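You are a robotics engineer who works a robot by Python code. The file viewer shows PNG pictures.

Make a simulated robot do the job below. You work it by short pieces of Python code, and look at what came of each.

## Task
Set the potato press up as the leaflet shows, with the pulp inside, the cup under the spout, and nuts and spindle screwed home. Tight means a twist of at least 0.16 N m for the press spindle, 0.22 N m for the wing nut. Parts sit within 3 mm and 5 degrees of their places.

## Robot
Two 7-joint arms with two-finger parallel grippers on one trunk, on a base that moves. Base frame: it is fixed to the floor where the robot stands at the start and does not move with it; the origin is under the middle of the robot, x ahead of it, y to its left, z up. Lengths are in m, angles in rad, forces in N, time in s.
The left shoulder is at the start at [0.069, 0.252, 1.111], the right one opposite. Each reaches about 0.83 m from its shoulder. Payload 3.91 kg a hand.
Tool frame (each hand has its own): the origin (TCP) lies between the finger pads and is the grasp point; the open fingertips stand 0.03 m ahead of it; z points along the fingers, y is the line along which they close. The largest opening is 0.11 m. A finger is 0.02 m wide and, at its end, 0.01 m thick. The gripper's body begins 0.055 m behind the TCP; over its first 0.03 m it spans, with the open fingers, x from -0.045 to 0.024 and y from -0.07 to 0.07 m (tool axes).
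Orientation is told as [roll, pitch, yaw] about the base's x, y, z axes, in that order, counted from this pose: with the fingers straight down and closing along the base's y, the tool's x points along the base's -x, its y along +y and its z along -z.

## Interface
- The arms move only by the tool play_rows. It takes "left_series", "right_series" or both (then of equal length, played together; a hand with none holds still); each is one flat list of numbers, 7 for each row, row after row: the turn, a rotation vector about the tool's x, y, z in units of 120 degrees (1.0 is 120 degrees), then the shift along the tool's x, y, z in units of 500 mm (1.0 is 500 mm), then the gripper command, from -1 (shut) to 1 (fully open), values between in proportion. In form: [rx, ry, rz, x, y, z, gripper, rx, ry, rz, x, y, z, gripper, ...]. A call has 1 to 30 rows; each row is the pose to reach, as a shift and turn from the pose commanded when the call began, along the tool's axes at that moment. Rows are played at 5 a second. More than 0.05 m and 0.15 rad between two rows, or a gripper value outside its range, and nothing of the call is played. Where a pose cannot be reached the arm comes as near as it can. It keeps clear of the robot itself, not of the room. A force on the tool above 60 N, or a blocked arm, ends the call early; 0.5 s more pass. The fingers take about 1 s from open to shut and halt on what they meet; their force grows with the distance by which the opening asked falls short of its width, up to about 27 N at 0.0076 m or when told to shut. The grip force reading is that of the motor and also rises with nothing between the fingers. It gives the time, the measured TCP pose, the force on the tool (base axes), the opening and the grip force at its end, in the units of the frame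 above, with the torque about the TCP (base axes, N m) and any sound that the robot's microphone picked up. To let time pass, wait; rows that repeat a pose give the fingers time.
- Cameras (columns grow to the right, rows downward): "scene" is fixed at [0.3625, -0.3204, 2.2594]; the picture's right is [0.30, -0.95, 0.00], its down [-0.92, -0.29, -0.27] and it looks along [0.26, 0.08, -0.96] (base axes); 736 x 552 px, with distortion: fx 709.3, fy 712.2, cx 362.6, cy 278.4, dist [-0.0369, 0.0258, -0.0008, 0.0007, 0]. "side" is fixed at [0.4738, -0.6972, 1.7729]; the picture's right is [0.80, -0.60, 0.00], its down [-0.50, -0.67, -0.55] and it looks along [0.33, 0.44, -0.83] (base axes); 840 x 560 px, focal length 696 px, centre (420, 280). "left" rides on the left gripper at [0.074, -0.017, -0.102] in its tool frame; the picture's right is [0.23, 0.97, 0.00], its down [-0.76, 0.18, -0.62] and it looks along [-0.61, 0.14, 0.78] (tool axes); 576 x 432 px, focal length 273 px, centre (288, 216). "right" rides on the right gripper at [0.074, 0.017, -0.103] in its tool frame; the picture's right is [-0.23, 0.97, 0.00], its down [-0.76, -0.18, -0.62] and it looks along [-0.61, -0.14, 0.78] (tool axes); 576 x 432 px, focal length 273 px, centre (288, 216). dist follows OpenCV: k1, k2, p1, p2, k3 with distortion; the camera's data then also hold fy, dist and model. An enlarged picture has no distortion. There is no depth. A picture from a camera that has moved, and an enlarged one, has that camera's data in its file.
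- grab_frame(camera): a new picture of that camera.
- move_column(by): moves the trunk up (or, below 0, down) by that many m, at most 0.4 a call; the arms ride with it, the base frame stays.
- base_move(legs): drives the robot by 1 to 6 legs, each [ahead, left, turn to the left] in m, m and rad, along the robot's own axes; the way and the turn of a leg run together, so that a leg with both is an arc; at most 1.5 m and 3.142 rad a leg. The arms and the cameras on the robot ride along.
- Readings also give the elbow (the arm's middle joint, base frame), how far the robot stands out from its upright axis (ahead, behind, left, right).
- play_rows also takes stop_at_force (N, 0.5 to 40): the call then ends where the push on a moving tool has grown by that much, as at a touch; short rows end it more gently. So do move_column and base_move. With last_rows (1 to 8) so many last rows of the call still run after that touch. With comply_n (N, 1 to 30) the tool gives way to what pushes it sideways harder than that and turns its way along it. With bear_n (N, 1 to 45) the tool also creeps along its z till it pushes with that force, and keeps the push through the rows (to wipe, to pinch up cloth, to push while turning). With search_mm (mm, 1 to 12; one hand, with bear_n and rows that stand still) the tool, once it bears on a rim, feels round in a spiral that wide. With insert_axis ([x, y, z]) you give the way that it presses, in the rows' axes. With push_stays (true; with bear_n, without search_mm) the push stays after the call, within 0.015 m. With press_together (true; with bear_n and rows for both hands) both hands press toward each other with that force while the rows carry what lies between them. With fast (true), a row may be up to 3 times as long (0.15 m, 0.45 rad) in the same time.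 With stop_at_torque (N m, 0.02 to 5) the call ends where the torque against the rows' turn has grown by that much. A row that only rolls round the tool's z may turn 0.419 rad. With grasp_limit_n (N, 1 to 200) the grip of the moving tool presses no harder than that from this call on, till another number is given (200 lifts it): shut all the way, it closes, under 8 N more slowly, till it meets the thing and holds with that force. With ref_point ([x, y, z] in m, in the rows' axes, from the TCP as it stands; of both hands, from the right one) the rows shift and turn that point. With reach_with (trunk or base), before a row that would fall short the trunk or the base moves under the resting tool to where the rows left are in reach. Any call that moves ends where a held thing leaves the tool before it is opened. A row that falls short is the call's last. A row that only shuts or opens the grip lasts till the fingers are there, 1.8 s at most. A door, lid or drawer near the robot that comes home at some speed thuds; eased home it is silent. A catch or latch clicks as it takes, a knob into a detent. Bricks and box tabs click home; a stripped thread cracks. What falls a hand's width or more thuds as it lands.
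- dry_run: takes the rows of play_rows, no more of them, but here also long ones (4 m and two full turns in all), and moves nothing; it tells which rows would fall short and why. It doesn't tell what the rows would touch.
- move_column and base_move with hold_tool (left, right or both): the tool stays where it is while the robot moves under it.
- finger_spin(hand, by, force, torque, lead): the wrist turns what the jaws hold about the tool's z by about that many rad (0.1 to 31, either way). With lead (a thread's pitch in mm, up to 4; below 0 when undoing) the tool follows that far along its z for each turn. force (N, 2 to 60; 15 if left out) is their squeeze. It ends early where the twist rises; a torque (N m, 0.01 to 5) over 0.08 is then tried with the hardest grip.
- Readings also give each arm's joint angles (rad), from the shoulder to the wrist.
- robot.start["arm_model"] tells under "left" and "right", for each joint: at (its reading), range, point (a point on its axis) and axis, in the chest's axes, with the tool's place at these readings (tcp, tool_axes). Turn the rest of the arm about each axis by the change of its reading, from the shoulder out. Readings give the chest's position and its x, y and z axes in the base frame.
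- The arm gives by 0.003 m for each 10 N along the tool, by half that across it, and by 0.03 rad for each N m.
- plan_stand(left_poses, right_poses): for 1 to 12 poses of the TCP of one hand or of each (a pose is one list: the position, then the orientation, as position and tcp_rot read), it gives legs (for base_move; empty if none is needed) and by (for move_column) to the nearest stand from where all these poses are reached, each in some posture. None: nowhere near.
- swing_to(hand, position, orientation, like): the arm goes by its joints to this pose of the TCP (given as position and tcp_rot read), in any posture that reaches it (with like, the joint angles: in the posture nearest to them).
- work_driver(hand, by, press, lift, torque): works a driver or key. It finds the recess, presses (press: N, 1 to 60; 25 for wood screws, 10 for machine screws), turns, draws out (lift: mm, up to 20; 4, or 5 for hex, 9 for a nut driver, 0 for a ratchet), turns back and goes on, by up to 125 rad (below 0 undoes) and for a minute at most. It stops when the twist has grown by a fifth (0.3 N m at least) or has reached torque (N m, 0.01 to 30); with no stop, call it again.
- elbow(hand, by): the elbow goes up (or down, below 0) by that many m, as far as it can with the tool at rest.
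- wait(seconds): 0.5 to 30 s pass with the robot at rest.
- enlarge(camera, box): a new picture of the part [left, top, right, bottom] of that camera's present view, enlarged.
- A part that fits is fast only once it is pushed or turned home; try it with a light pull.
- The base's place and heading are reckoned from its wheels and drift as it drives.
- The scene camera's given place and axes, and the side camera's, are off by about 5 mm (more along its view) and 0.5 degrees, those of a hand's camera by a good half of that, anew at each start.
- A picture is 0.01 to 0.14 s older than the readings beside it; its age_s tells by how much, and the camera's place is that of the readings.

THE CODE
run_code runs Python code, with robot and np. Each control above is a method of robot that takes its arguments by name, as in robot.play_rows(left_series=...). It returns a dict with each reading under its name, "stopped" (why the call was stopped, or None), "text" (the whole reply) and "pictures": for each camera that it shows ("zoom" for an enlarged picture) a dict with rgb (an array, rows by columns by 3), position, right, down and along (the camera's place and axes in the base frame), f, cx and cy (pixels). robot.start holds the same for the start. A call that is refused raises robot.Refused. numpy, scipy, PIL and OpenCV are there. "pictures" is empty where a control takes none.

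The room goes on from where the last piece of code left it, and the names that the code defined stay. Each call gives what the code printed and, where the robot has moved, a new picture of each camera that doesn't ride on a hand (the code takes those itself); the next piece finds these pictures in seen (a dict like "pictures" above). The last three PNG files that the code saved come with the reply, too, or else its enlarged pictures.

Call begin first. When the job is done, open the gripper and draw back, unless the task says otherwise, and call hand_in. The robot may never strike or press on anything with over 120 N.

Request:
begin()

```text
The code runs in /workdir/runs/start0.
time_s: 0.0
left_position: [0.4258, 0.0709, 1.1682]
left_tcp_rot: [0.001, 0.001, 0.003]
left_contact_force: [0.4, 0.6, -0.5]
left_torque: [-0.02, 0.05, -0.01]
left_opening: 0.1101
left_grasp_force: 0.0
left_joint angles: [2.601, 0.403, -1.468, 1.686, 2.098, -1.801, 1.372]
left_elbow: [0.3441, 0.3559, 1.2698]
right_position: [0.4308, -0.3096, 1.106]
right_tcp_rot: [0.0, -0.001, -0.001]
right_contact_force: [0.9, 0.1, 0.5]
right_torque: [0.0, -0.01, 0.01]
right_opening: 0.11
right_grasp_force: 0.0
right_joint angles: [0.12, 2.304, 0.621, 1.944, 2.236, -1.433, 0.695]
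right_elbow: [0.181, -0.4916, 1.3215]
trunk travel left (down, up): [-0.375, 0.139]
robot x, y, heading: [0.0017, -0.0001, 0.004]
stands out: [0.483, 0.3, 0.419, 0.569]
chest position: [0.0517, 0.0001, 1.1191]
chest axes: [[0.8749, 0.0, -0.4843], [0.0, 1.0, 0.0], [0.4843, 0.0, 0.8749]]
at 0 s; pictures: scene, side
```

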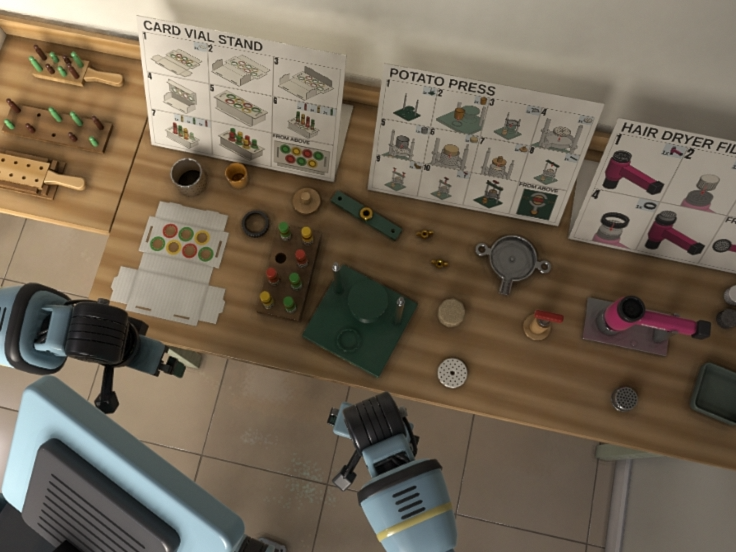

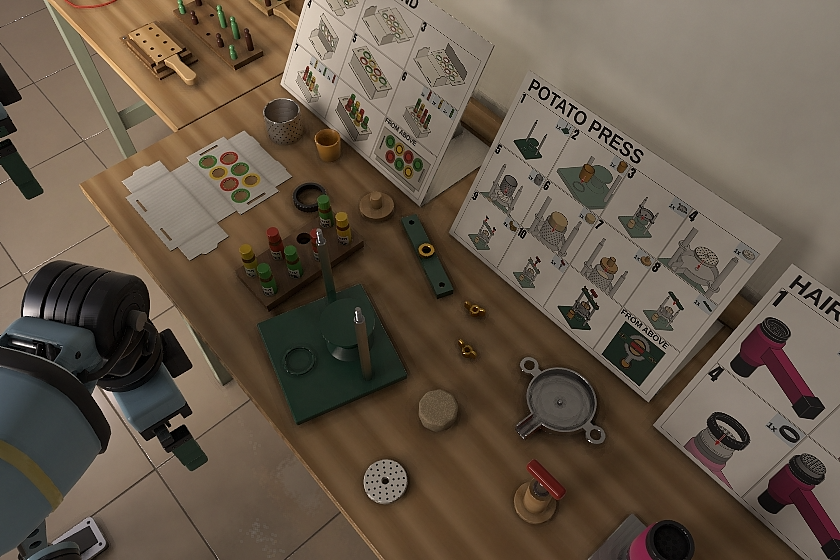

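```python
from PIL import Image
import os
print(robot.start.keys())
print({k:v for k,v in robot.start.items() if k not in('pictures','text')})
def save(p,name):
    Image.fromarray(np.asarray(p['rgb']).astype(np.uint8)).save(name)
r=robot.enlarge(camera='scene',box=[365,55,610,235]); save(r['pictures']['zoom'],'a.png')
r=robot.enlarge(camera='side',box=[440,60,790,410]); save(r['pictures']['zoom'],'b.png')
print(r['pictures']['zoom']['rgb'].shape)
```

```text
dict_keys(['stopped', 'text', 'time_s', 'left_position', 'left_tcp_rot', 'left_contact_force', 'left_torque', 'left_opening', 'left_grasp_force', 'left_joint angles', 'left_elbow', 'right_position', 'right_tcp_rot', 'right_contact_force', 'right_torque', 'right_opening', 'right_grasp_force', 'right_joint angles', 'right_elbow', 'trunk travel left (down, up)', 'robot x, y, heading', 'stands out', 'chest position', 'chest axes', 'pictures', 'arm_model'])
{'stopped': None, 'time_s': 0.0, 'left_position': [0.4258, 0.0709, 1.1682], 'left_tcp_rot': [0.001, 0.001, 0.003], 'left_contact_force': [0.4, 0.6, -0.5], 'left_torque': [-0.02, 0.05, -0.01], 'left_opening': 0.1101, 'left_grasp_force': 0.0, 'left_joint angles': [2.601, 0.403, -1.468, 1.686, 2.098, -1.801, 1.372], 'left_elbow': [0.3441, 0.3559, 1.2698], 'right_position': [0.4308, -0.3096, 1.106], 'right_tcp_rot': [0.0, -0.001, -0.001], 'right_contact_force': [0.9, 0.1, 0.5], 'right_torque': [0.0, -0.01, 0.01], 'right_opening': 0.11, 'right_grasp_force': 0.0, 'right_joint angles': [0.12, 2.304, 0.621, 1.944, 2.236, -1.433, 0.695], 'right_elbow': [0.181, -0.4916, 1.3215], 'trunk travel left (down, up)': [-0.375, 0.139], 'robot x, y, heading': [0.0017, -0.0001, 0.004], 'stands out': [0.483, 0.3, 0.419, 0.569], 'chest position': [0.0517, 0.0001, 1.1191], 'chest axes': [[0.8749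, 0.0, -0.4843], [0.0, 1.0, 0.0], [0.4843, 0.0, 0.8749]], 'arm_model': {'left': {'at': [2.60054, 0.40404, -1.46747, 1.68669, 2.09806, -1.80188, 1.3727], 'range': [[-1.15192, 2.96706], [-0.40143, 2.56563], [-2.56563, 2.56563], [0.03491, 2.51327], [-2.86234, 2.86234], [-2.00713, 2.00713], [-3.00197, 3.00197]], 'point': [[0.02, 0.182, 0.0], [0.02, 0.252, 0.0], [0.0673, 0.2912, 0.0787], [0.181, 0.3554, 0.2739], [0.2012, 0.2702, 0.3277], [0.2132, 0.0709, 0.3892], [0.2398, 0.0708, 0.3411]], 'axis': [[0.0, -1.0, 0.0], [-0.8572, 0.0, 0.515], [-0.4736, -0.3931, -0.7882], [0.8735, -0.0948, -0.4776], [-0.0575, 0.9539, -0.2945], [-0.8573, -0.1983, -0.4751], [-0.4848, 0.0007, 0.8746]], 'slides': [False, False, False, False, False, False, False], 'tcp': [0.3053, 0.0708, 0.2231], 'tool_axes': [[-0.8746, -0.0015, -0.4848], [-0.001, 1.0, -0.0013], [0.4848, -0.0007, -0.8746]]}, 'right': {'at': [0.12095, 2.30314, 0.62169, 1.94447, 2.23646, -1.43326, 0.69429], 'range': [[-1.15192, 2.96706], [-0.40143, 2.56563], [-2.56563, 2.56563], [0.03491, 2.51327], [-2.86234, 2.86234], [-2.00713, 2.00713], [-3.00197, 3.00197]], 'point': [[0.02, -0.182, 0.0], [0.02, -0.252, 0.0], [0.0119, -0.3262, 0.0663], [0.0158, -0.4878, 0.2367], [0.0937, -0.442, 0.2856], [0.2467, -0.3095, 0.3377], [0.2733, -0.3095, 0.2896]], 'axis': [[0.0, -1.0, 0.0], [-0.9927, 0.0, -0.1207], [-0.0807, -0.7436, 0.6637], [-0.6512, 0.5435, 0.5297], [0.732, 0.634, 0.2494], [0.5597, -0.7684, 0.3104], [0.4851, 0.0, -0.8745]], 'slides': [False, False, False, False, False, False, False], 'tcp': [0.3388, -0.3095, 0.1715], 'tool_axes': [[-0.8745, -0.0002, -0.4851], [-0.0002, 1.0, -0.0001], [0.4851, 0.0, -0.8745]]}}}
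(560, 840, 3)
at 0 s; pictures: a.png, b.png
```

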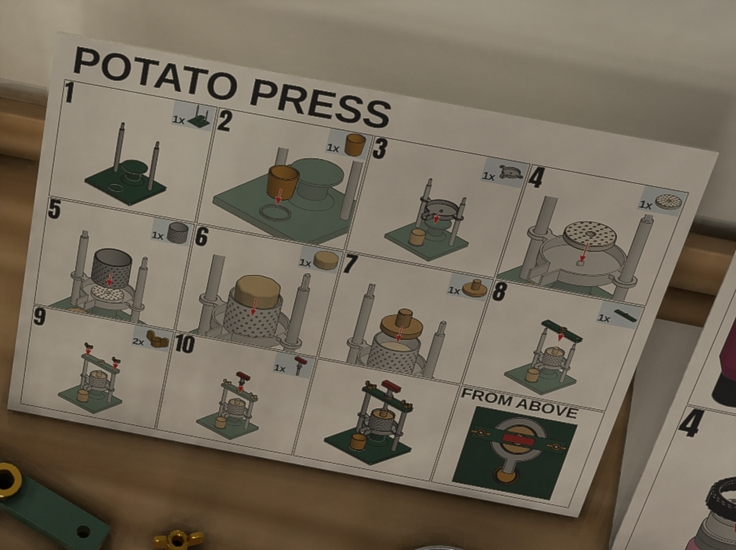

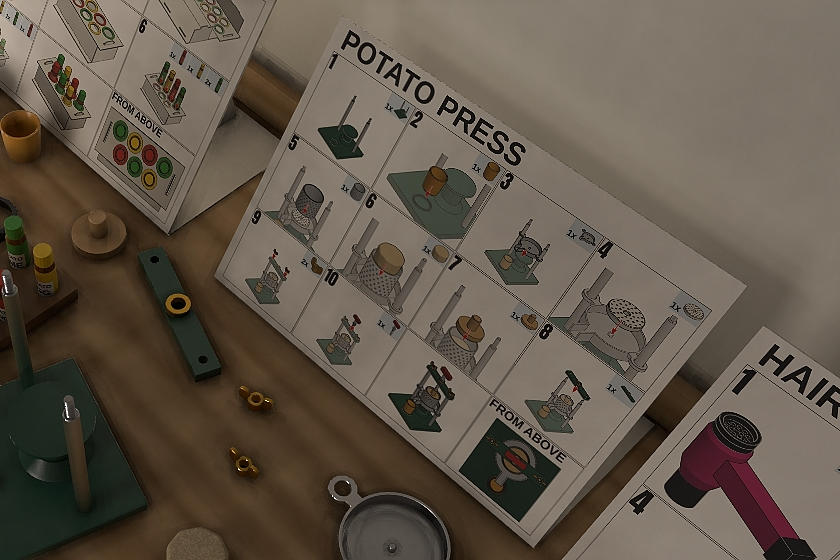

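```python
r=robot.enlarge(camera='scene',box=[375,75,495,165]); save(r['pictures']['zoom'],'a.png')
r=robot.enlarge(camera='scene',box=[480,90,605,180]); save(r['pictures']['zoom'],'b.png')
r=robot.enlarge(camera='scene',box=[365,145,565,230]); save(r['pictures']['zoom'],'c.png')
```

```text
at 0 s; pictures: a.png, b.png, c.png
```

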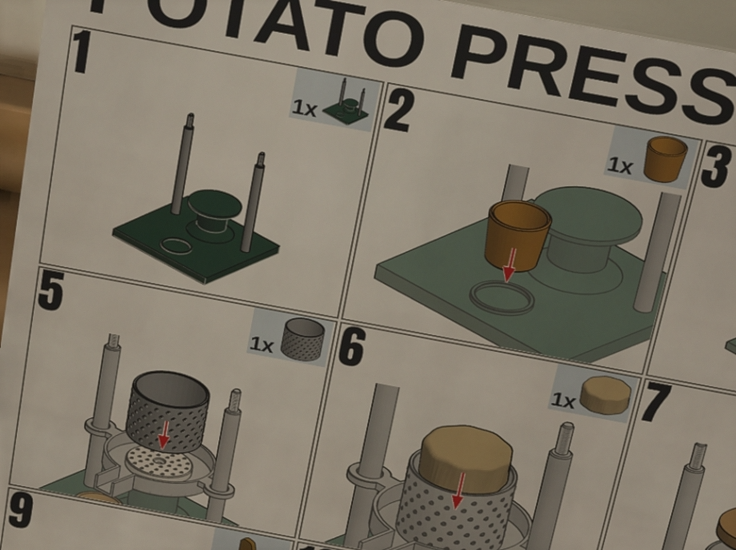

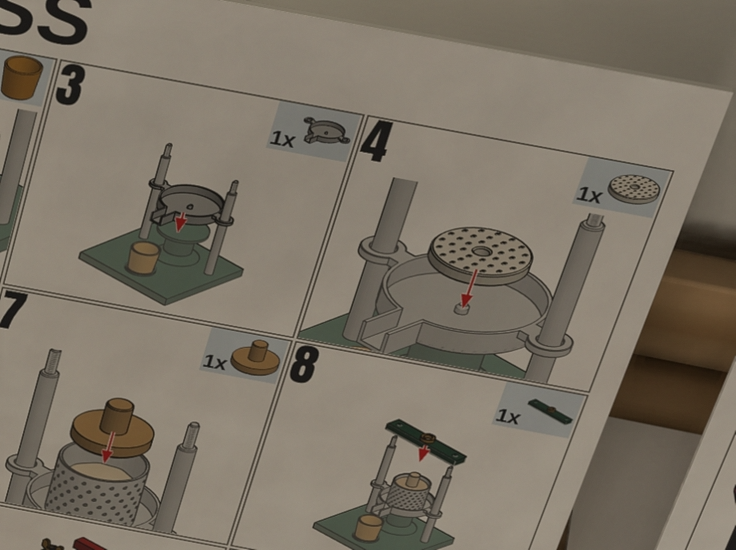

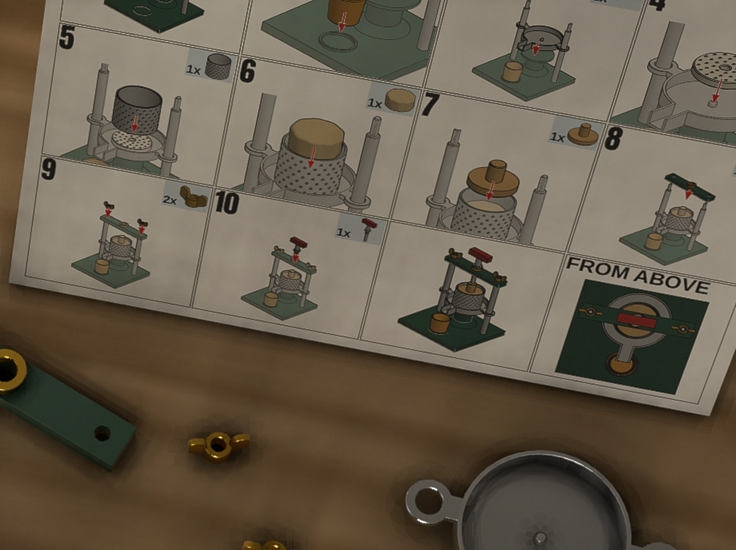

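```python
r=robot.enlarge(camera='side',box=[230,200,470,440]); save(r['pictures']['zoom'],'a.png')
r=robot.enlarge(camera='side',box=[400,330,640,540]); save(r['pictures']['zoom'],'b.png')
r=robot.enlarge(camera='side',box=[240,80,480,260]); save(r['pictures']['zoom'],'c.png')
```

```text
at 0 s; pictures: a.png, b.png, c.png
```

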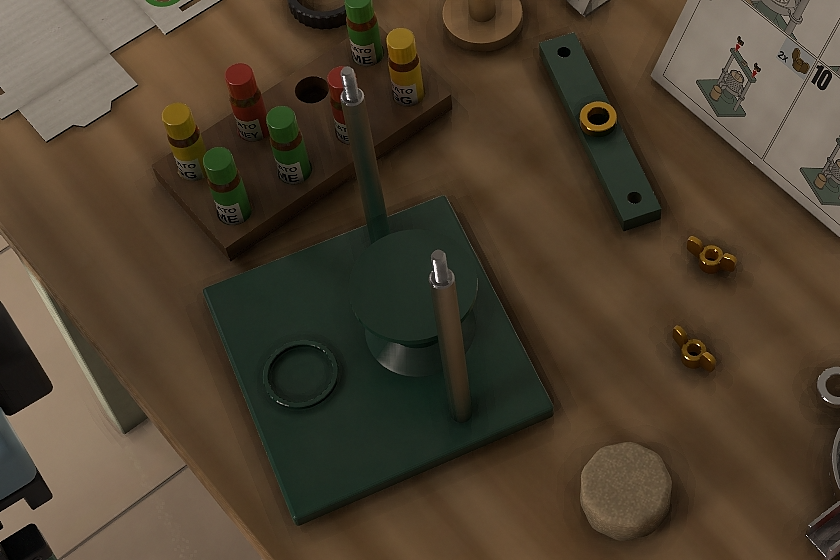

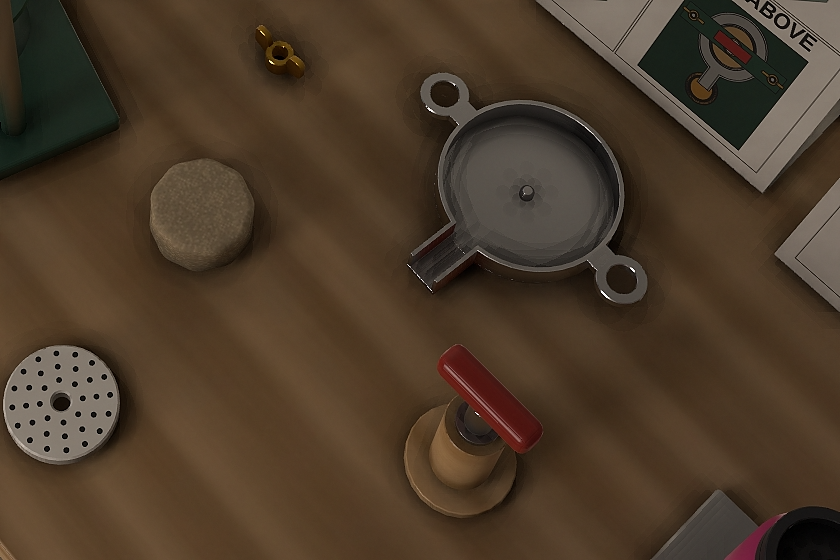

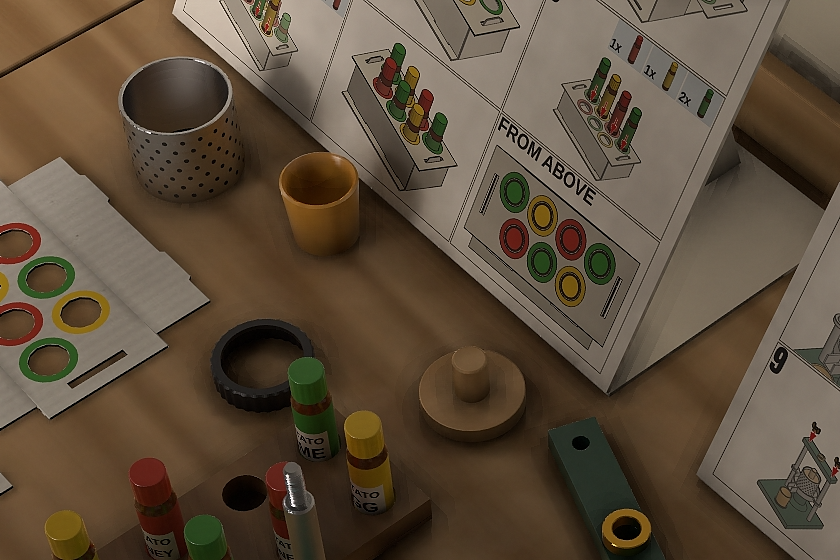

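```python
import cv2
from scipy.spatial.transform import Rotation as Rot
P0=robot.start['pictures']
for k,p in P0.items(): print(k,{a:b for a,b in p.items() if a!='rgb'})
def ray(p,u,v):
    f=p['f']; fy=p.get('fy',f)
    if p.get('dist') is not None:
        K=np.array([[f,0,p['cx']],[0,fy,p['cy']],[0,0,1.]])
        x,y=cv2.undistortPoints(np.array([[[u,v]]],float),K,np.array(p['dist'],float))[0,0]
    else: x,y=(u-p['cx'])/f,(v-p['cy'])/fy
    d=x*np.array(p['right'])+y*np.array(p['down'])+np.array(p['along'])
    return np.array(p['position'],float),d/np.linalg.norm(d)
def proj(p,X):
    X=np.atleast_2d(X)-np.array(p['position'])
    c=np.stack([X@np.array(p['right']),X@np.array(p['down']),X@np.array(p['along'])],1)
    f=p['f']; fy=p.get('fy',f)
    if p.get('dist') is not None:
        K=np.array([[f,0,p['cx']],[0,fy,p['cy']],[0,0,1.]])
        return cv2.projectPoints(c,np.zeros(3),np.zeros(3),K,np.array(p['dist'],float))[0][:,0]
    return np.stack([p['cx']+f*c[:,0]/c[:,2],p['cy']+fy*c[:,1]/c[:,2]],1)
def onz(p,u,v,z):
    o,d=ray(p,u,v); return o+d*(z-o[2])/d[2]
def tri(obs):
    A=np.zeros((3,3));b=np.zeros(3);rs=[]
    for p,u,v in obs:
        o,d=ray(p,u,v);M=np.eye(3)-np.outer(d,d);A+=M;b+=M@o;rs.append((o,M))
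    X=np.linalg.solve(A,b)
    return X,[round(float(np.linalg.norm(M@(X-o))),4) for o,M in rs]
np.set_printoptions(precision=4,suppress=True)
sc,sd=P0['scene'],P0['side']
pts={'disc':((452.5,373),(385.5,481)),'pulp':((451.5,311.5),(438,408)),'traypeg':((512,258),(559,402)),'nut1':((425.5,233.5),(474.5,309.5)),'nut2':((439.5,263.5),(467.5,349)),
'bar':((366,213.5),(426.5,250)),'plateknob':((305.5,197),(377,197)),'cup':((236,172),(327.5,138)),'basket':((187,172),(282,111)),'ring':((349,341),(299.5,360.5)),'postL':((336,267),(319,231)),'postR':((400.5,299),(358,309)),'handle':((549,317),(546,479))}
for k,(a,b) in pts.items(): print(k,*tri([(sc,*a),(sd,*b)]))
r=robot.enlarge(camera='scene',box=[290,240,480,400]); save(r['pictures']['zoom'],'a.png'); zA=r['pictures']['zoom']
r=robot.enlarge(camera='scene',box=[410,210,590,360]); save(r['pictures']['zoom'],'b.png'); zB=r['pictures']['zoom']
r=robot.enlarge(camera='scene',box=[160,130,410,260]); save(r['pictures']['zoom'],'c.png'); zC=r['pictures']['zoom']
```

```text
scene {'position': array([ 0.3625, -0.3204,  2.2594]), 'right': array([ 0.304 , -0.9527,  0.    ]), 'down': array([-0.9171, -0.2927, -0.2707]), 'along': array([ 0.2579,  0.0823, -0.9627]), 'f': 709.3, 'cx': 362.6, 'cy': 278.4, 'fy': 712.2, 'dist': array([-0.0369,  0.0258, -0.0008,  0.0007,  0.    ]), 'model': 'radial', 'age_s': 0.12}
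right {'position': array([ 0.3564, -0.2928,  1.2082]), 'right': array([2.280e-01, 9.737e-01, 9.000e-04]), 'down': array([ 0.7605, -0.1788,  0.6242]), 'along': array([ 0.6079, -0.1416, -0.7812]), 'f': 272.8, 'cx': 288.0, 'cy': 216.0, 'age_s': 0.142}
left {'position': array([0.3524, 0.0526, 1.2699]), 'right': array([-0.2292,  0.9734, -0.0018]), 'down': array([0.7609, 0.1803, 0.6233]), 'along': array([ 0.607 ,  0.1415, -0.782 ]), 'f': 272.8, 'cx': 288.0, 'cy': 216.0, 'age_s': 0.139}
side {'position': array([ 0.4738, -0.6972,  1.7729]), 'right': array([ 0.8029, -0.5961,  0.    ]), 'down': array([-0.4967, -0.6689, -0.553 ]), 'along': array([ 0.3297,  0.444 , -0.8332]), 'f': 695.8, 'cx': 420.0, 'cy': 280.0, 'age_s': 0.125}
disc [ 0.6124 -0.4313  0.8308] [0.0003, 0.0003]
pulp [ 0.7304 -0.3941  0.8452] [0.0005, 0.0005]
traypeg [ 0.8849 -0.4858  0.8254] [0.0006, 0.0006]
nut1 [ 0.877  -0.2961  0.8417] [0.0007, 0.0007]
nut2 [ 0.8246 -0.3427  0.8388] [0.0018, 0.0018]
bar [ 0.8808 -0.1636  0.8486] [0.0024, 0.0024]
plateknob [ 0.8732 -0.0319  0.8621] [0.0032, 0.0032]
cup [0.8759 0.1245 0.8754] [0.0019, 0.0019]
basket [0.8397 0.2186 0.8893] [0.002, 0.002]
ring [ 0.6094 -0.2132  0.8483] [0.0017, 0.0017]
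postL [ 0.6989 -0.1643  1.0395] [0.0038, 0.0038]
postR [ 0.6774 -0.2915  1.0323] [0.0017, 0.0017]
handle [ 0.7579 -0.573   0.9227] [0.0014, 0.0014]
at 0 s; pictures: a.png, b.png, c.png
```

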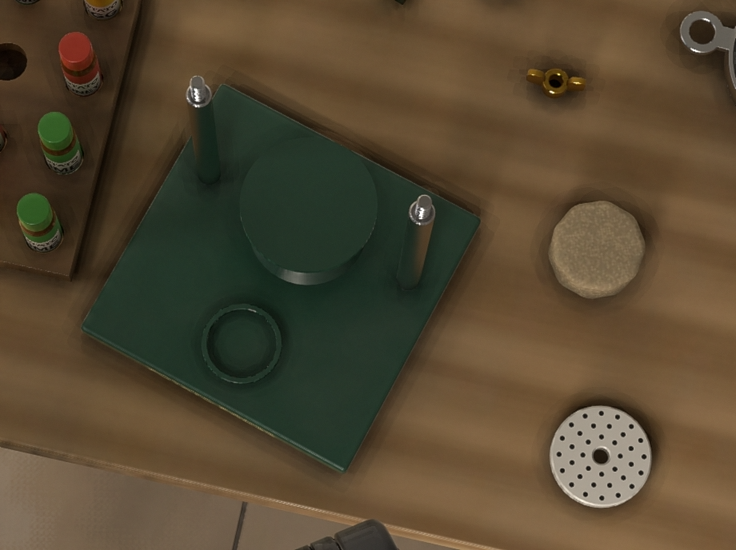

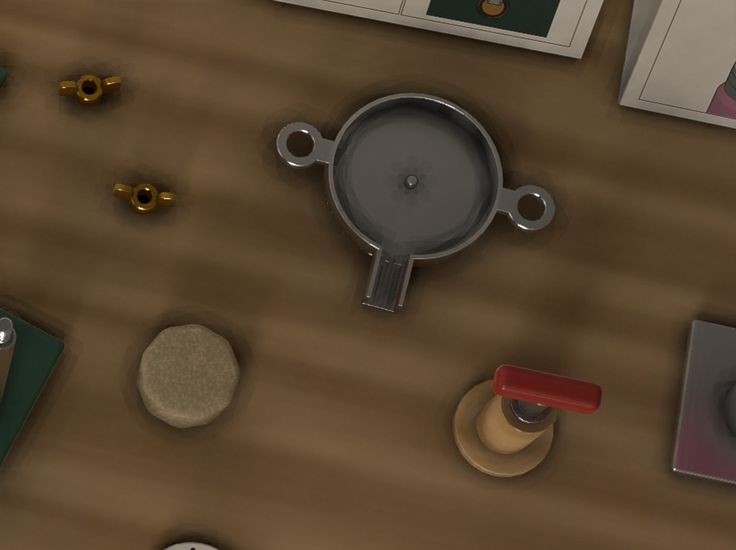

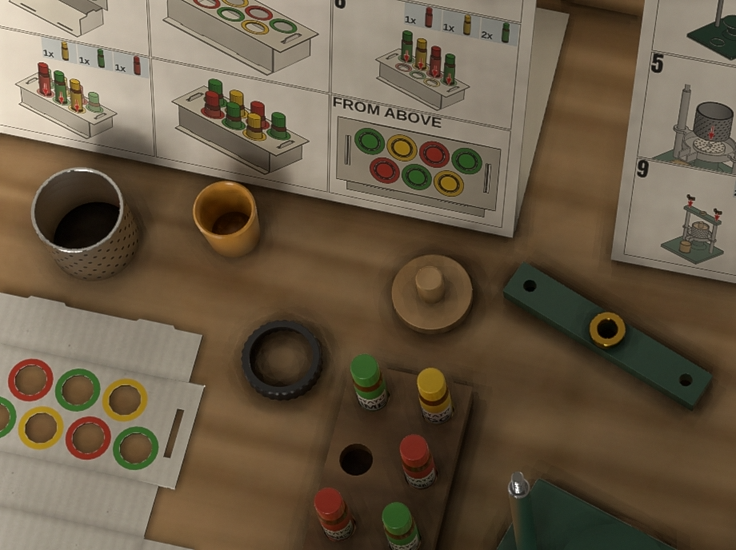

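```python
for uv in [(92,292),(204,355),(400,398),(736,466),(369,189),(558,225),(150,144),(331,183),(388,65),(604,102),(137,16),(346,53)]:
    print(uv,onz(sc,*uv,0.825))
print('leaflet tops',tri([(sc,388,65),(sd,529,73)]),tri([(sc,604,102),(sd,780,238)]),tri([(sc,346,53),(sd,493,44)]))
print('floor legs',onz(sc,200,360,0),onz(sc,600,455,0))
L=[[0.876,0.125,0.86,0,0,0],[0.84,0.22,0.87,0,0,0],[0.873,-0.03,0.86,0,0,0],[0.61,-0.213,0.88,0,0,0],[0.688,-0.228,1.05,0,0,0]]
Rr=[[0.88,-0.16,0.84,0,0,0],[0.877,-0.296,0.84,0,0,0],[0.885,-0.486,0.84,0,0,0],[0.758,-0.573,0.92,0,0,0],[0.612,-0.431,0.84,0,0,0],[0.688,-0.228,1.12,0,0,0],[0.688,-0.228,0.92,0,0,0]]
print(robot.plan_stand(left_poses=L,right_poses=Rr))
print(robot.plan_stand(right_poses=Rr))
print(robot.plan_stand(left_poses=L))
save(robot.grab_frame(camera='left')['pictures']['left'],'a.png')
save(robot.grab_frame(camera='right')['pictures']['right'],'b.png')
```

```text
(92, 292) [0.5456 0.3349 0.825 ]
(204, 355) [0.4938 0.0619 0.825 ]
(400, 398) [ 0.5328 -0.3449  0.825 ]
(736, 466) [ 0.6054 -1.0159  0.825 ]
(369, 189) [ 0.9429 -0.1498  0.825 ]
(558, 225) [ 0.9876 -0.562   0.825 ]
(150, 144) [0.8977 0.3479 0.825 ]
(331, 183) [ 0.9311 -0.0665  0.825 ]
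(388, 65) [ 1.2482 -0.099   0.825 ]
(604, 102) [ 1.3077 -0.5937  0.825 ]
(137, 16) [1.1953 0.5051 0.825 ]
(346, 53) [1.2488 0.0029 0.825 ]
leaflet tops (array([ 1.0822, -0.1413,  1.0965]), [0.0015, 0.0015]) (array([ 1.138 , -0.5452,  1.0853]), [0.0018, 0.0018]) (array([ 1.0839, -0.0582,  1.0946]), [0.0015, 0.0015])
floor legs [0.5502 0.2882 0.    ] [ 0.6506 -1.0031  0.    ]
{'stopped': None, 'text': 'legs: [[0.375, -0.15, 0.0]]\nby: 0.1', 'legs': [[0.375, -0.15, 0.0]], 'by': 0.1, 'pictures': {}}
{'stopped': None, 'text': 'legs: [[0.3, 0.0, 0.0], [0.0, 0.0, 0.262]]\nby: -0.1', 'legs': [[0.3, 0.0, 0.0], [0.0, 0.0, 0.262]], 'by': -0.1, 'pictures': {}}
{'stopped': None, 'text': 'legs: [[0.3, -0.15, 0.0]]\nby: 0.0', 'legs': [[0.3, -0.15, 0.0]], 'by': 0.0, 'pictures': {}}
at 0 s; pictures: scene, side, a.png, b.png
```

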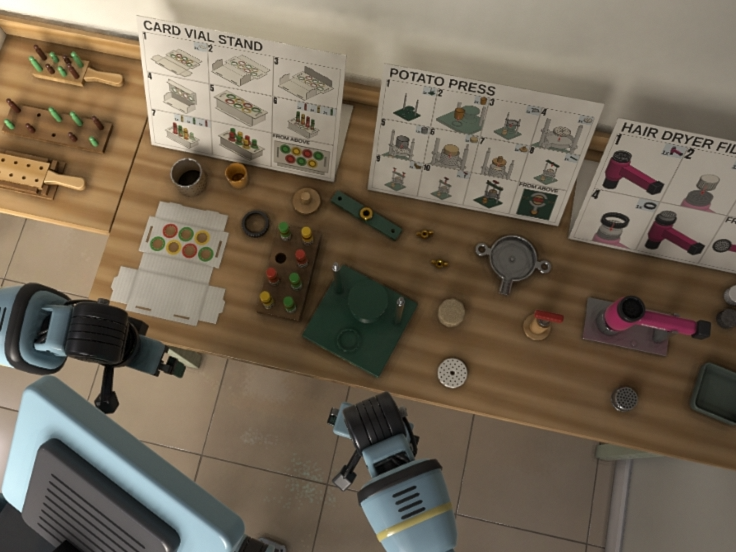

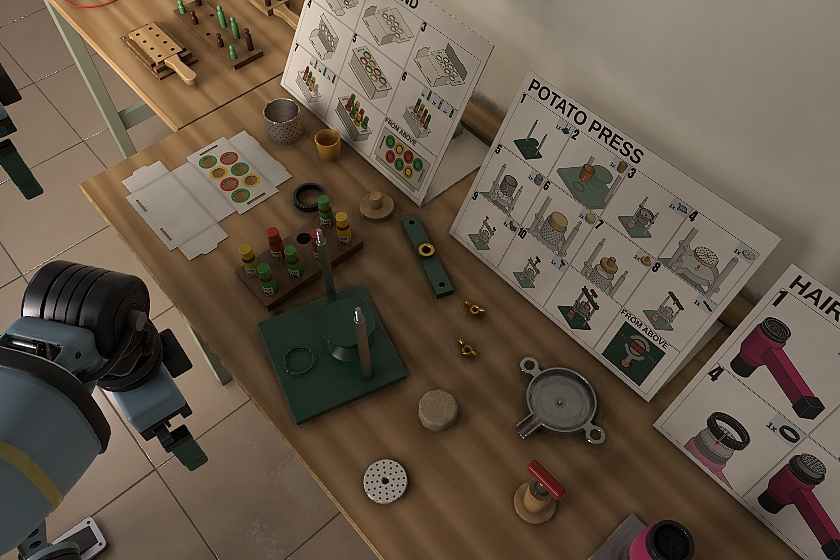

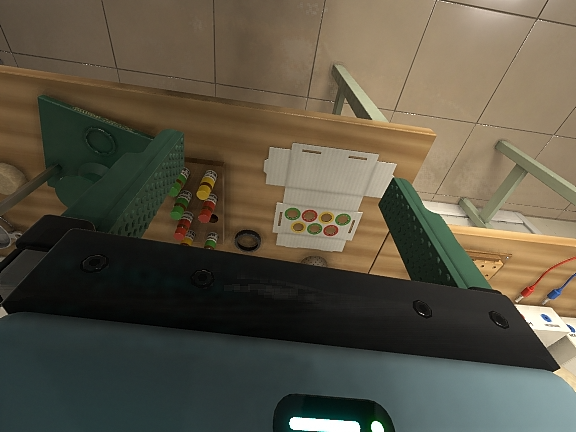

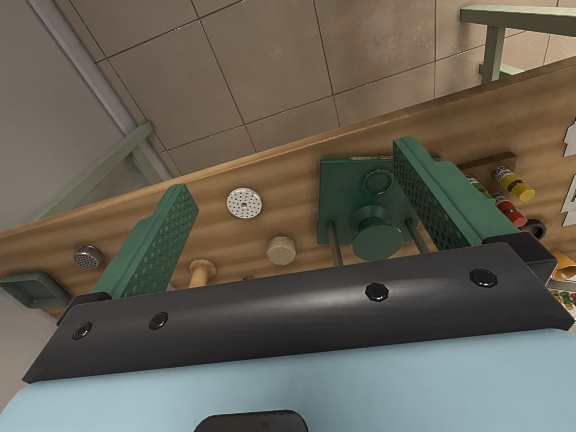

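```python
R0=np.diag([-1.,1,-1])
S={'last':robot.start}
def Rm(rpy): return Rot.from_euler('xyz',rpy).as_matrix()@R0
def rpy(R): return Rot.from_matrix(R@R0).as_euler('xyz')
def Y(deg,pitch=0,roll=0): return Rm(np.radians([roll,pitch,deg]))
def upd(r):
    if 'right_position' in r or 'left_position' in r:
        d=dict(S['last']); d.update(r); S['last']=d
    return r
def pose(h):
    r=S['last']; return np.array(r[h+'_position'],float),Rm(r[h+'_tcp_rot'])
G={'left':1.0,'right':1.0}
def gw(w): return float(np.clip(2*w/0.11-1,-1,1))
def show(h,r=None):
    r=r or S['last']
    print(h,'t',r['time_s'],'p',r[h+'_position'],'rpy',np.degrees(r[h+'_tcp_rot']).round(2),'F',r[h+'_contact_force'],'T',r[h+'_torque'],'open',r[h+'_opening'],'gf',r[h+'_grasp_force'],'stop',r.get('stopped'))
def mkrows(h,p,R,g,step=0.03,rstep=0.12,hold=0,ease=True):
    p0,Rc=pose(h)
    d=Rc.T@(np.array(p,float)-p0); w=Rot.from_matrix(Rc.T@R).as_rotvec()
    n=max(1,int(np.ceil(max(np.linalg.norm(d)/step,np.linalg.norm(w)/rstep))))
    rows=[list(w*(i/n)/np.radians(120))+list(d*(i/n)/0.5)+[g] for i in range(1,n+1)]
    rows+= [rows[-1]]*hold
    return rows
def flat(rows): return [float(x) for r in rows for x in r]
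def play(h,rows,**kw):
    r=upd(robot.play_rows(**{h+'_series':flat(rows)},**kw)); return r
def goto(h,p=None,R=None,g=None,step=0.03,rstep=0.12,hold=0,fix=0,quiet=False,**kw):
    p0,Rc=pose(h)
    p=p0 if p is None else np.array(p,float); R=Rc if R is None else R
    if g is not None: G[h]=g
    for it in range(10):
        rows=mkrows(h,p,R,G[h],step,rstep,hold)
        r=play(h,rows[:30],**kw)
        if len(rows)<=30 or r['stopped']: break
    for i in range(fix):
        if r['stopped']: break
        pm,Rm_=pose(h)
        if np.linalg.norm(pm-p)<0.00025 and Rot.from_matrix(Rm_.T@R).magnitude()<0.003: break
        r=play(h,mkrows(h,p,R,G[h],step,rstep,1))
    if not quiet or r['stopped']: show(h)
    return r
def dry(h,p,R):
    r=robot.dry_run(**{h+'_series':flat(mkrows(h,p,R,G[h],0.05,0.15)[:30])}); return r['text']
def grip(h,g,n=3,**kw):
    G[h]=g; r=play(h,[[0]*6+[g]]*n,**kw); show(h); return r
def frame(c):
    return robot.grab_frame(camera=c)['pictures'][c]
def zoom(c,box): return robot.enlarge(camera=c,box=[float(b) for b in box])['pictures']['zoom']
print(dry('right',[0.40,-0.31,1.2],Y(0,30)))
r=goto('right',[0.40,-0.31,1.2],Y(0,30))
print(r['text'])
save(frame('right'),'a.png')
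```

```text
every row is in reach
right t 1.5 p [0.4008, -0.3114, 1.2008] rpy [ 0.17 30.14  0.06] F [0.3, -0.4, 0.3] T [0.0, -0.01, 0.01] open 0.11 gf 0.0 stop None
time_s: 1.5
left_position: [0.4258, 0.0711, 1.1683]
left_tcp_rot: [0.001, 0.001, 0.003]
left_contact_force: [-0.3, -0.2, 0.0]
left_torque: [-0.01, 0.01, 0.0]
left_opening: 0.1101
left_grasp_force: 0.0
left_joint angles: [2.601, 0.403, -1.468, 1.686, 2.098, -1.803, 1.372]
left_elbow: [0.3394, 0.3558, 1.2722]
right_position: [0.4008, -0.3114, 1.2008]
right_tcp_rot: [0.003, 0.526, 0.001]
right_contact_force: [0.3, -0.4, 0.3]
right_torque: [0.0, -0.01, 0.01]
right_opening: 0.11
right_grasp_force: 0.0
right_joint angles: [0.049, 2.506, 0.634, 1.543, 2.641, -2.011, 0.534]
right_elbow: [0.2136, -0.4338, 1.35]
right joints allow a turn about the tool's z of: [2.443, -3.491]
trunk travel left (down, up): [-0.375, 0.139]
robot x, y, heading: [0.0017, -0.0001, 0.004]
stands out: [0.559, 0.3, 0.419, 0.515]
chest position: [0.0517, 0.0003, 1.119]
chest axes: [[0.8748, -0.0001, -0.4844], [0.0, 1.0, -0.0002], [0.4844, 0.0001, 0.8748]]
at 2 s; pictures: scene, side, a.png
```

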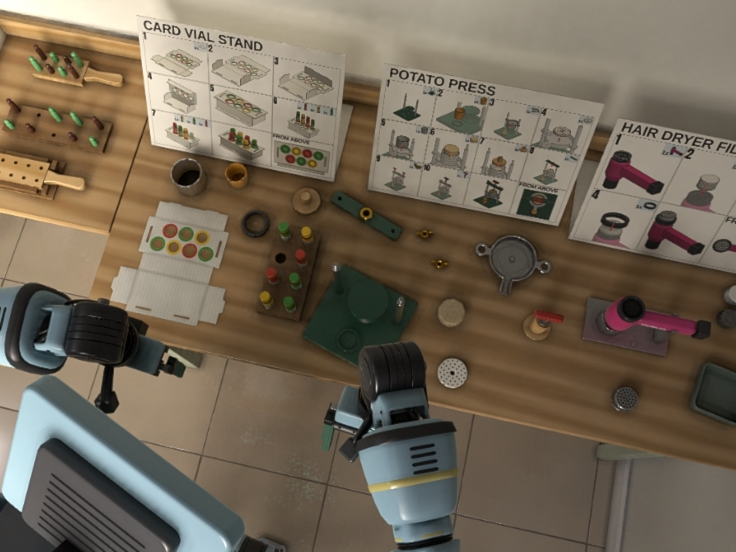

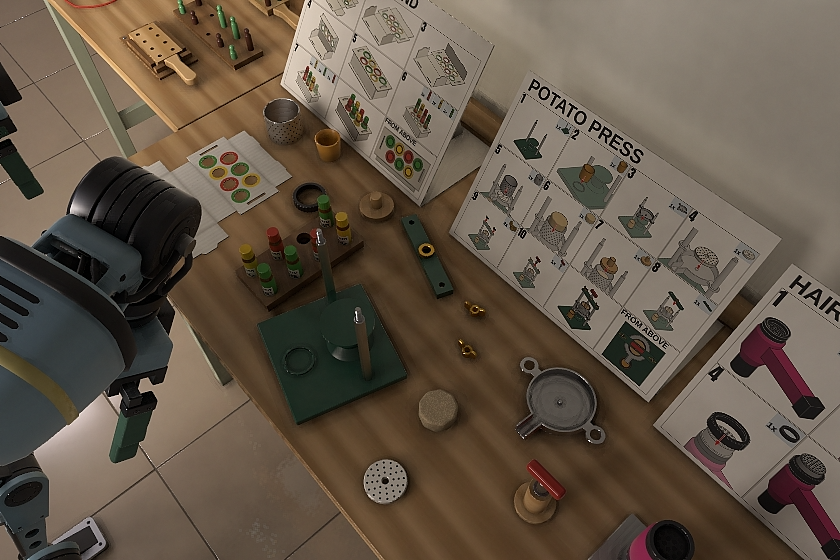

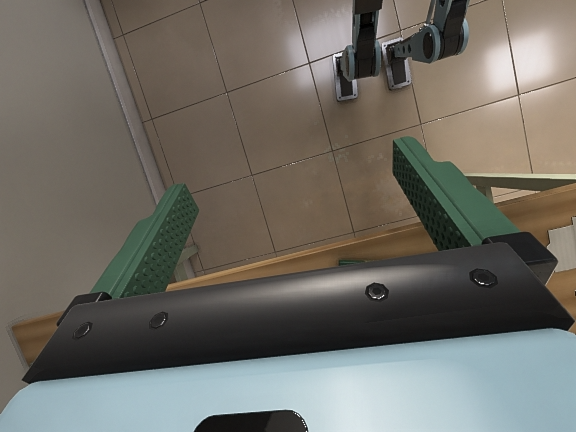

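```python
pr=frame('right')
print('knee',tri([(pr,367,62),(seen['side'],25,490)]), 'foot',onz(pr,346,100,0.02))
goto('right',[0.40,-0.31,1.18],Y(0))
r=upd(robot.base_move(legs=[[0.0,-0.15,0.0],[0.27,0,0]],stop_at_force=10))
print(r['text'])
```

```text
knee (array([ 0.2455, -0.202 ,  0.9152]), [0.0082, 0.0082]) foot [ 0.0972 -0.1184  0.02  ]
right t 2.9 p [0.4004, -0.3099, 1.1799] rpy [ 0.17 -0.17  0.06] F [-0.7, -0.1, 0.4] T [0.0, -0.04, -0.03] open 0.11 gf 0.1 stop None
time_s: 12.1
left_position: [0.6989, -0.0737, 1.1681]
left_tcp_rot: [-0.002, 0.0, 0.007]
left_contact_force: [-0.4, 0.3, -0.6]
left_torque: [-0.01, 0.0, -0.03]
left_opening: 0.1101
left_grasp_force: 0.1
left_joint angles: [2.601, 0.403, -1.468, 1.686, 2.098, -1.803, 1.372]
left_elbow: [0.6138, 0.207, 1.2727]
right_position: [0.674, -0.4566, 1.1806]
right_tcp_rot: [0.002, 0.0, 0.005]
right_contact_force: [-0.5, 0.2, -0.3]
right_torque: [-0.02, -0.03, -0.02]
right_opening: 0.11
right_grasp_force: 0.0
right_joint angles: [0.244, 2.29, 0.705, 1.89, 2.334, -1.628, 0.698]
right_elbow: [0.4288, -0.6389, 1.3329]
trunk travel left (down, up): [-0.375, 0.139]
robot x, y, heading: [0.2748, -0.1473, 0.003]
stands out: [0.471, 0.3, 0.419, 0.571]
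chest position: [0.3252, -0.1475, 1.1196]
chest axes: [[0.8751, 0.0026, -0.484], [-0.003, 1.0, 0.0], [0.484, 0.0015, 0.8751]]
at 12 s; pictures: scene, side
```

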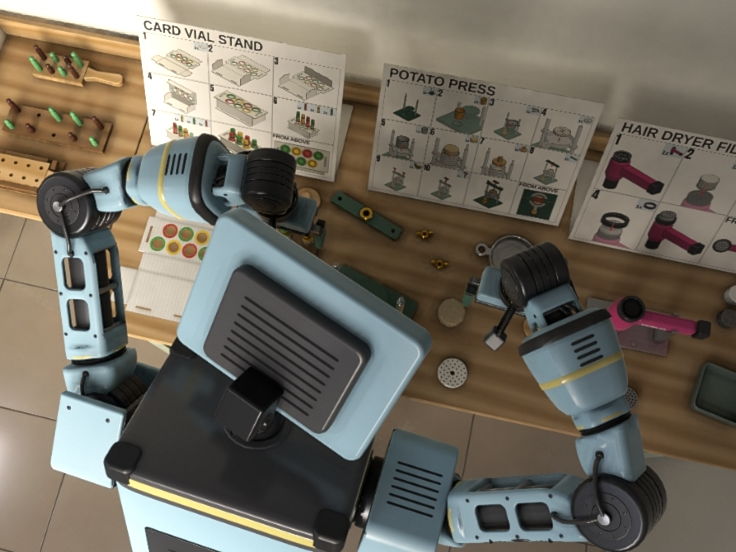

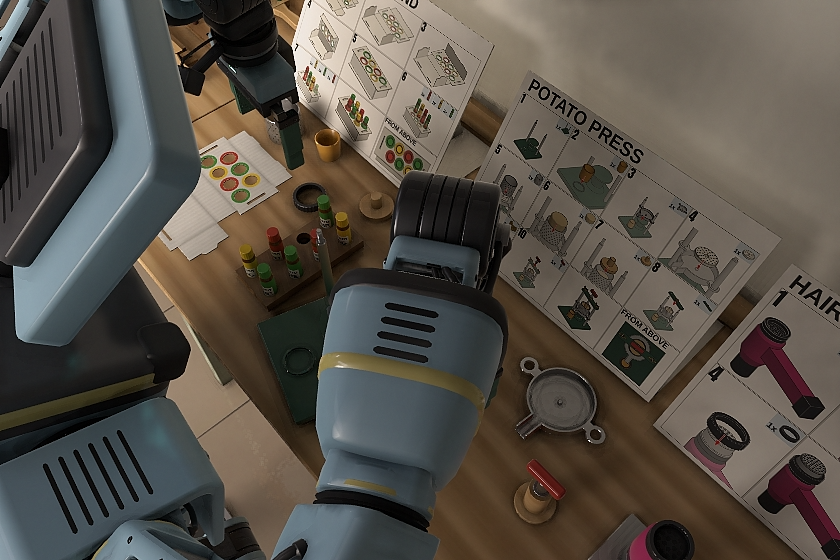

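```python
save(frame('left'),'a.png'); save(frame('right'),'b.png')
for h,p,y in [('left',[0.876,0.125,0.88],0),('left',[0.84,0.22,0.89],0),('left',[0.873,-0.03,0.87],0),('left',[0.61,-0.213,0.89],0),('left',[0.688,-0.228,0.95],-60),('left',[0.88,-0.16,0.86],-60),
 ('right',[0.88,-0.16,0.86],60),('right',[0.885,-0.486,0.86],0),('right',[0.885,-0.486,0.86],80),('right',[0.612,-0.431,0.86],0),('right',[0.612,-0.431,0.86],60),('right',[0.688,-0.228,0.92],60),('right',[0.688,-0.228,1.12],60),('right',[0.758,-0.573,0.92],80)]:
    print(h,p,y,dry(h,p,Y(y)))
```

```text
left [0.876, 0.125, 0.88] 0 every row is in reach
left [0.84, 0.22, 0.89] 0 every row is in reach
left [0.873, -0.03, 0.87] 0 every row is in reach
left [0.61, -0.213, 0.89] 0 every row is in reach
left [0.688, -0.228, 0.95] -60 every row is in reach
left [0.88, -0.16, 0.86] -60 every row is in reach
right [0.88, -0.16, 0.86] 60 right hand would fall short: row 6, 7, 8, 9, 10 (row 6: joint 2 at its end (1 is at the shoulder); short by 0.017 m and 0.035 rad; another posture of the arm reaches the last pose; with reach_with the robot looks for a place from which the rows are in reach)
right [0.885, -0.486, 0.86] 0 every row is in reach
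right [0.885, -0.486, 0.86] 80 every row is in reach
right [0.612, -0.431, 0.86] 0 every row is in reach
right [0.612, -0.431, 0.86] 60 every row is in reach
right [0.688, -0.228, 0.92] 60 right hand would fall short: row 7 (row 7: joint 2 at its end (1 is at the shoulder); short by 0.032 m and 0.105 rad; another posture of the arm reaches the last pose; with reach_with the robot looks for a place from which the rows are in reach)
right [0.688, -0.228, 1.12] 60 right hand would fall short: row 6, 7 (row 6: joint 2 at its end (1 is at the shoulder); short by 0.004 m and 0.017 rad; another posture of the arm reaches the last pose; with reach_with the robot looks for a place from which the rows are in reach)
right [0.758, -0.573, 0.92] 80 every row is in reach
at 12 s; pictures: scene, side, a.png, b.png
```

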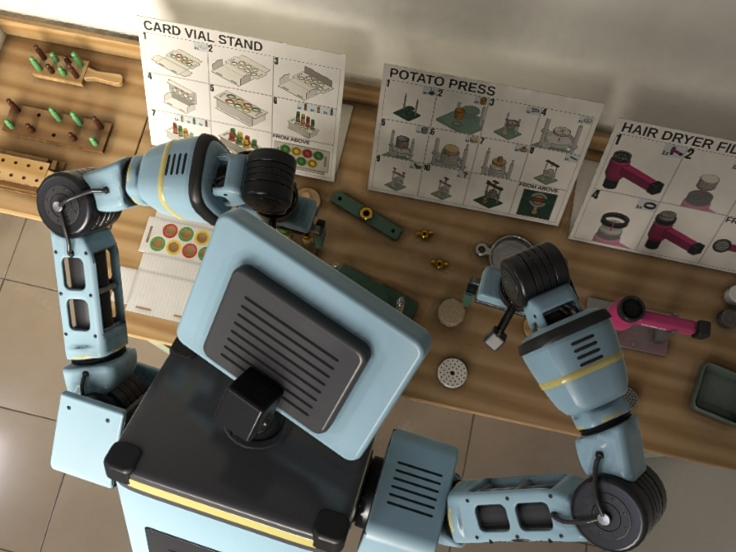

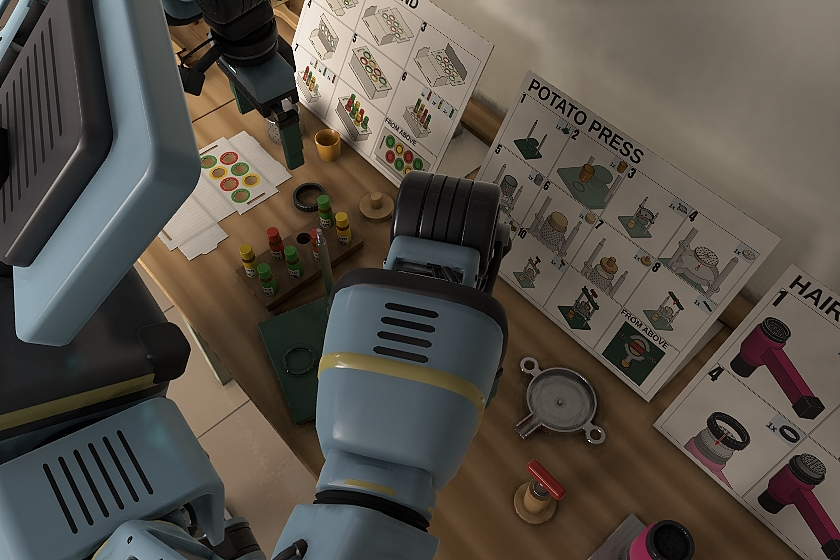

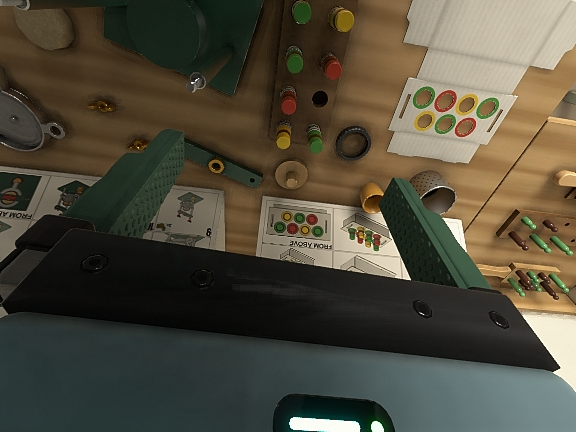

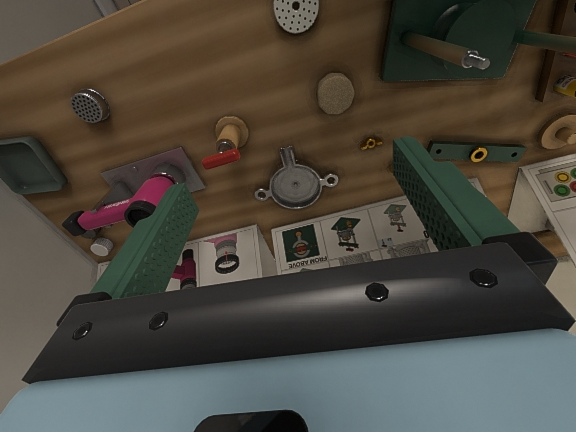

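```python
CAL={'left':np.zeros(6),'right':np.zeros(6)}
def corr(p,c=None):
    # apply mount correction (tool-frame shift + rotvec) to a hand picture
    if 'hand' not in p: return p
    c=CAL[p['hand']] if c is None else c
    Rt=p['Rt']; dR=Rt@Rot.from_rotvec(c[3:]).as_matrix()@Rt.T
    q=dict(p['raw']); q['position']=p['raw']['position']+Rt@c[:3]
    for k in('right','down','along'): q[k]=dR@p['raw'][k]
    q['hand']=p['hand'];q['Rt']=Rt;q['raw']=p['raw'];q['tcp']=p['tcp']
    return q
def tag(p,h):
    t,R=pose(h); q=dict(p); q.update(hand=h,Rt=R,tcp=t,raw=p); return corr(q)
def hframe(h): return tag(frame(h),h)
def look(h,X,size=0.1,f=None):
    f=f or hframe(h)
    X=np.array(X,float); uv=proj(f,X)[0]; dep=(X-f['position'])@f['along']
    cosang=dep/np.linalg.norm(X-f['position'])
    hh=max(36,0.5*size*f['f']/dep); ww=hh*4/3
    u=np.clip(uv[0],ww,576-ww) if ww<288 else 288; v=np.clip(uv[1],hh,432-hh) if hh<216 else 216
    ww=min(ww,288);hh=min(hh,216)
    return tag(zoom(h,[u-ww,v-hh,u+ww,v+hh]),h)
def rect(p,C,size=0.1,n=600):
    # top view on plane z=C[2]; picture up = +x, left = +y
    s=size/n; j,i=np.meshgrid(np.arange(n),np.arange(n))
    X=np.stack([C[0]-(i-n/2)*s,C[1]-(j-n/2)*s,np.full(i.shape,C[2])],-1).reshape(-1,3)
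    uv=proj(p,X).reshape(n,n,2).astype(np.float32)-0.5*HALF
    return cv2.remap(np.ascontiguousarray(p['rgb']).astype(np.uint8),uv[...,0],uv[...,1],cv2.INTER_CUBIC)
HALF=1
def mont(ims,name,cols=3,w=None):
    ims=[np.asarray(i['rgb'] if isinstance(i,dict) else i).astype(np.uint8) for i in ims]
    if w: ims=[cv2.resize(i,(w,int(i.shape[0]*w/i.shape[1])),interpolation=cv2.INTER_AREA) for i in ims]
    H=max(i.shape[0] for i in ims);W=max(i.shape[1] for i in ims);rows=(len(ims)+cols-1)//cols
    M=np.zeros((H*rows,W*cols,3),np.uint8)
    for k,i in enumerate(ims): M[k//cols*H:k//cols*H+i.shape[0],k%cols*W:k%cols*W+i.shape[1]]=i
    Image.fromarray(M).save(name)
D=np.array([0.612,-0.431,0.832])
VR=[]
for p,R in [([0.64,-0.45,1.02],Y(0)),([0.62,-0.44,0.91],Y(0)),([0.62,-0.44,0.91],Y(60)),([0.61,-0.44,0.91],Y(120)),([0.60,-0.45,1.0],Y(90)),([0.62,-0.46,0.93],Y(-50))]:
    t=dry('right',p,R)
    if 'every' not in t: print(p,t); continue
    goto('right',p,R,hold=2); upd(robot.wait(seconds=0.5))
    VR.append(look('right',D,0.09))
print({k:v for k,v in VR[0].items() if k not in('rgb','raw')}, VR[0]['rgb'].shape)
mont(VR,'a.png',3,w=480); mont([rect(v,D,0.09,400) for v in VR],'b.png')
```

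```text
right t 13.8 p [0.6417, -0.4459, 1.0171] rpy [0.11 0.   0.29] F [0.5, 0.1, 0.0] T [-0.02, -0.02, -0.03] open 0.11 gf 0.0 stop None
right t 15.7 p [0.6186, -0.4411, 0.9094] rpy [ 0.23 -0.06 -0.23] F [0.8, -0.1, 1.2] T [0.01, 0.02, -0.02] open 0.11 gf 0.1 stop None
right t 18.4 p [0.6208, -0.4421, 0.9129] rpy [-0.17  0.   60.05] F [0.6, 0.3, 0.3] T [0.03, 0.03, 0.01] open 0.11 gf 0.1 stop None
right t 21.2 p [0.6101, -0.4401, 0.9083] rpy [  0.17   0.06 120.15] F [0.4, 0.0, -0.6] T [-0.02, -0.02, 0.03] open 0.11 gf 0.1 stop None
right t 23.3 p [0.5994, -0.4493, 1.0003] rpy [ 0.    0.17 89.9 ] F [0.8, -0.6, -0.2] T [-0.05, 0.04, 0.01] open 0.11 gf 0.0 stop None
right t 28.4 p [0.6203, -0.4591, 0.9294] rpy [  0.    -0.06 -50.19] F [0.2, 0.0, -0.2] T [-0.01, -0.01, 0.03] open 0.11 gf 0.0 stop None
{'position': array([ 0.5667, -0.429 ,  1.1188]), 'right': array([0.2234, 0.9747, 0.0028]), 'down': array([ 0.7621, -0.1764,  0.623 ]), 'along': array([ 0.6078, -0.137 , -0.7822]), 'f': 1210.1, 'cx': 252.5, 'cy': 906.1, 'age_s': 0.128, 'hand': 'right', 'Rt': array([[-1.   , -0.005, -0.   ],
       [-0.005,  1.   ,  0.002],
       [ 0.   ,  0.002, -1.   ]]), 'tcp': array([ 0.6419, -0.446 ,  1.0175])} (432, 576, 3)
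at 29 s; pictures: scene, side, a.png, b.png
```

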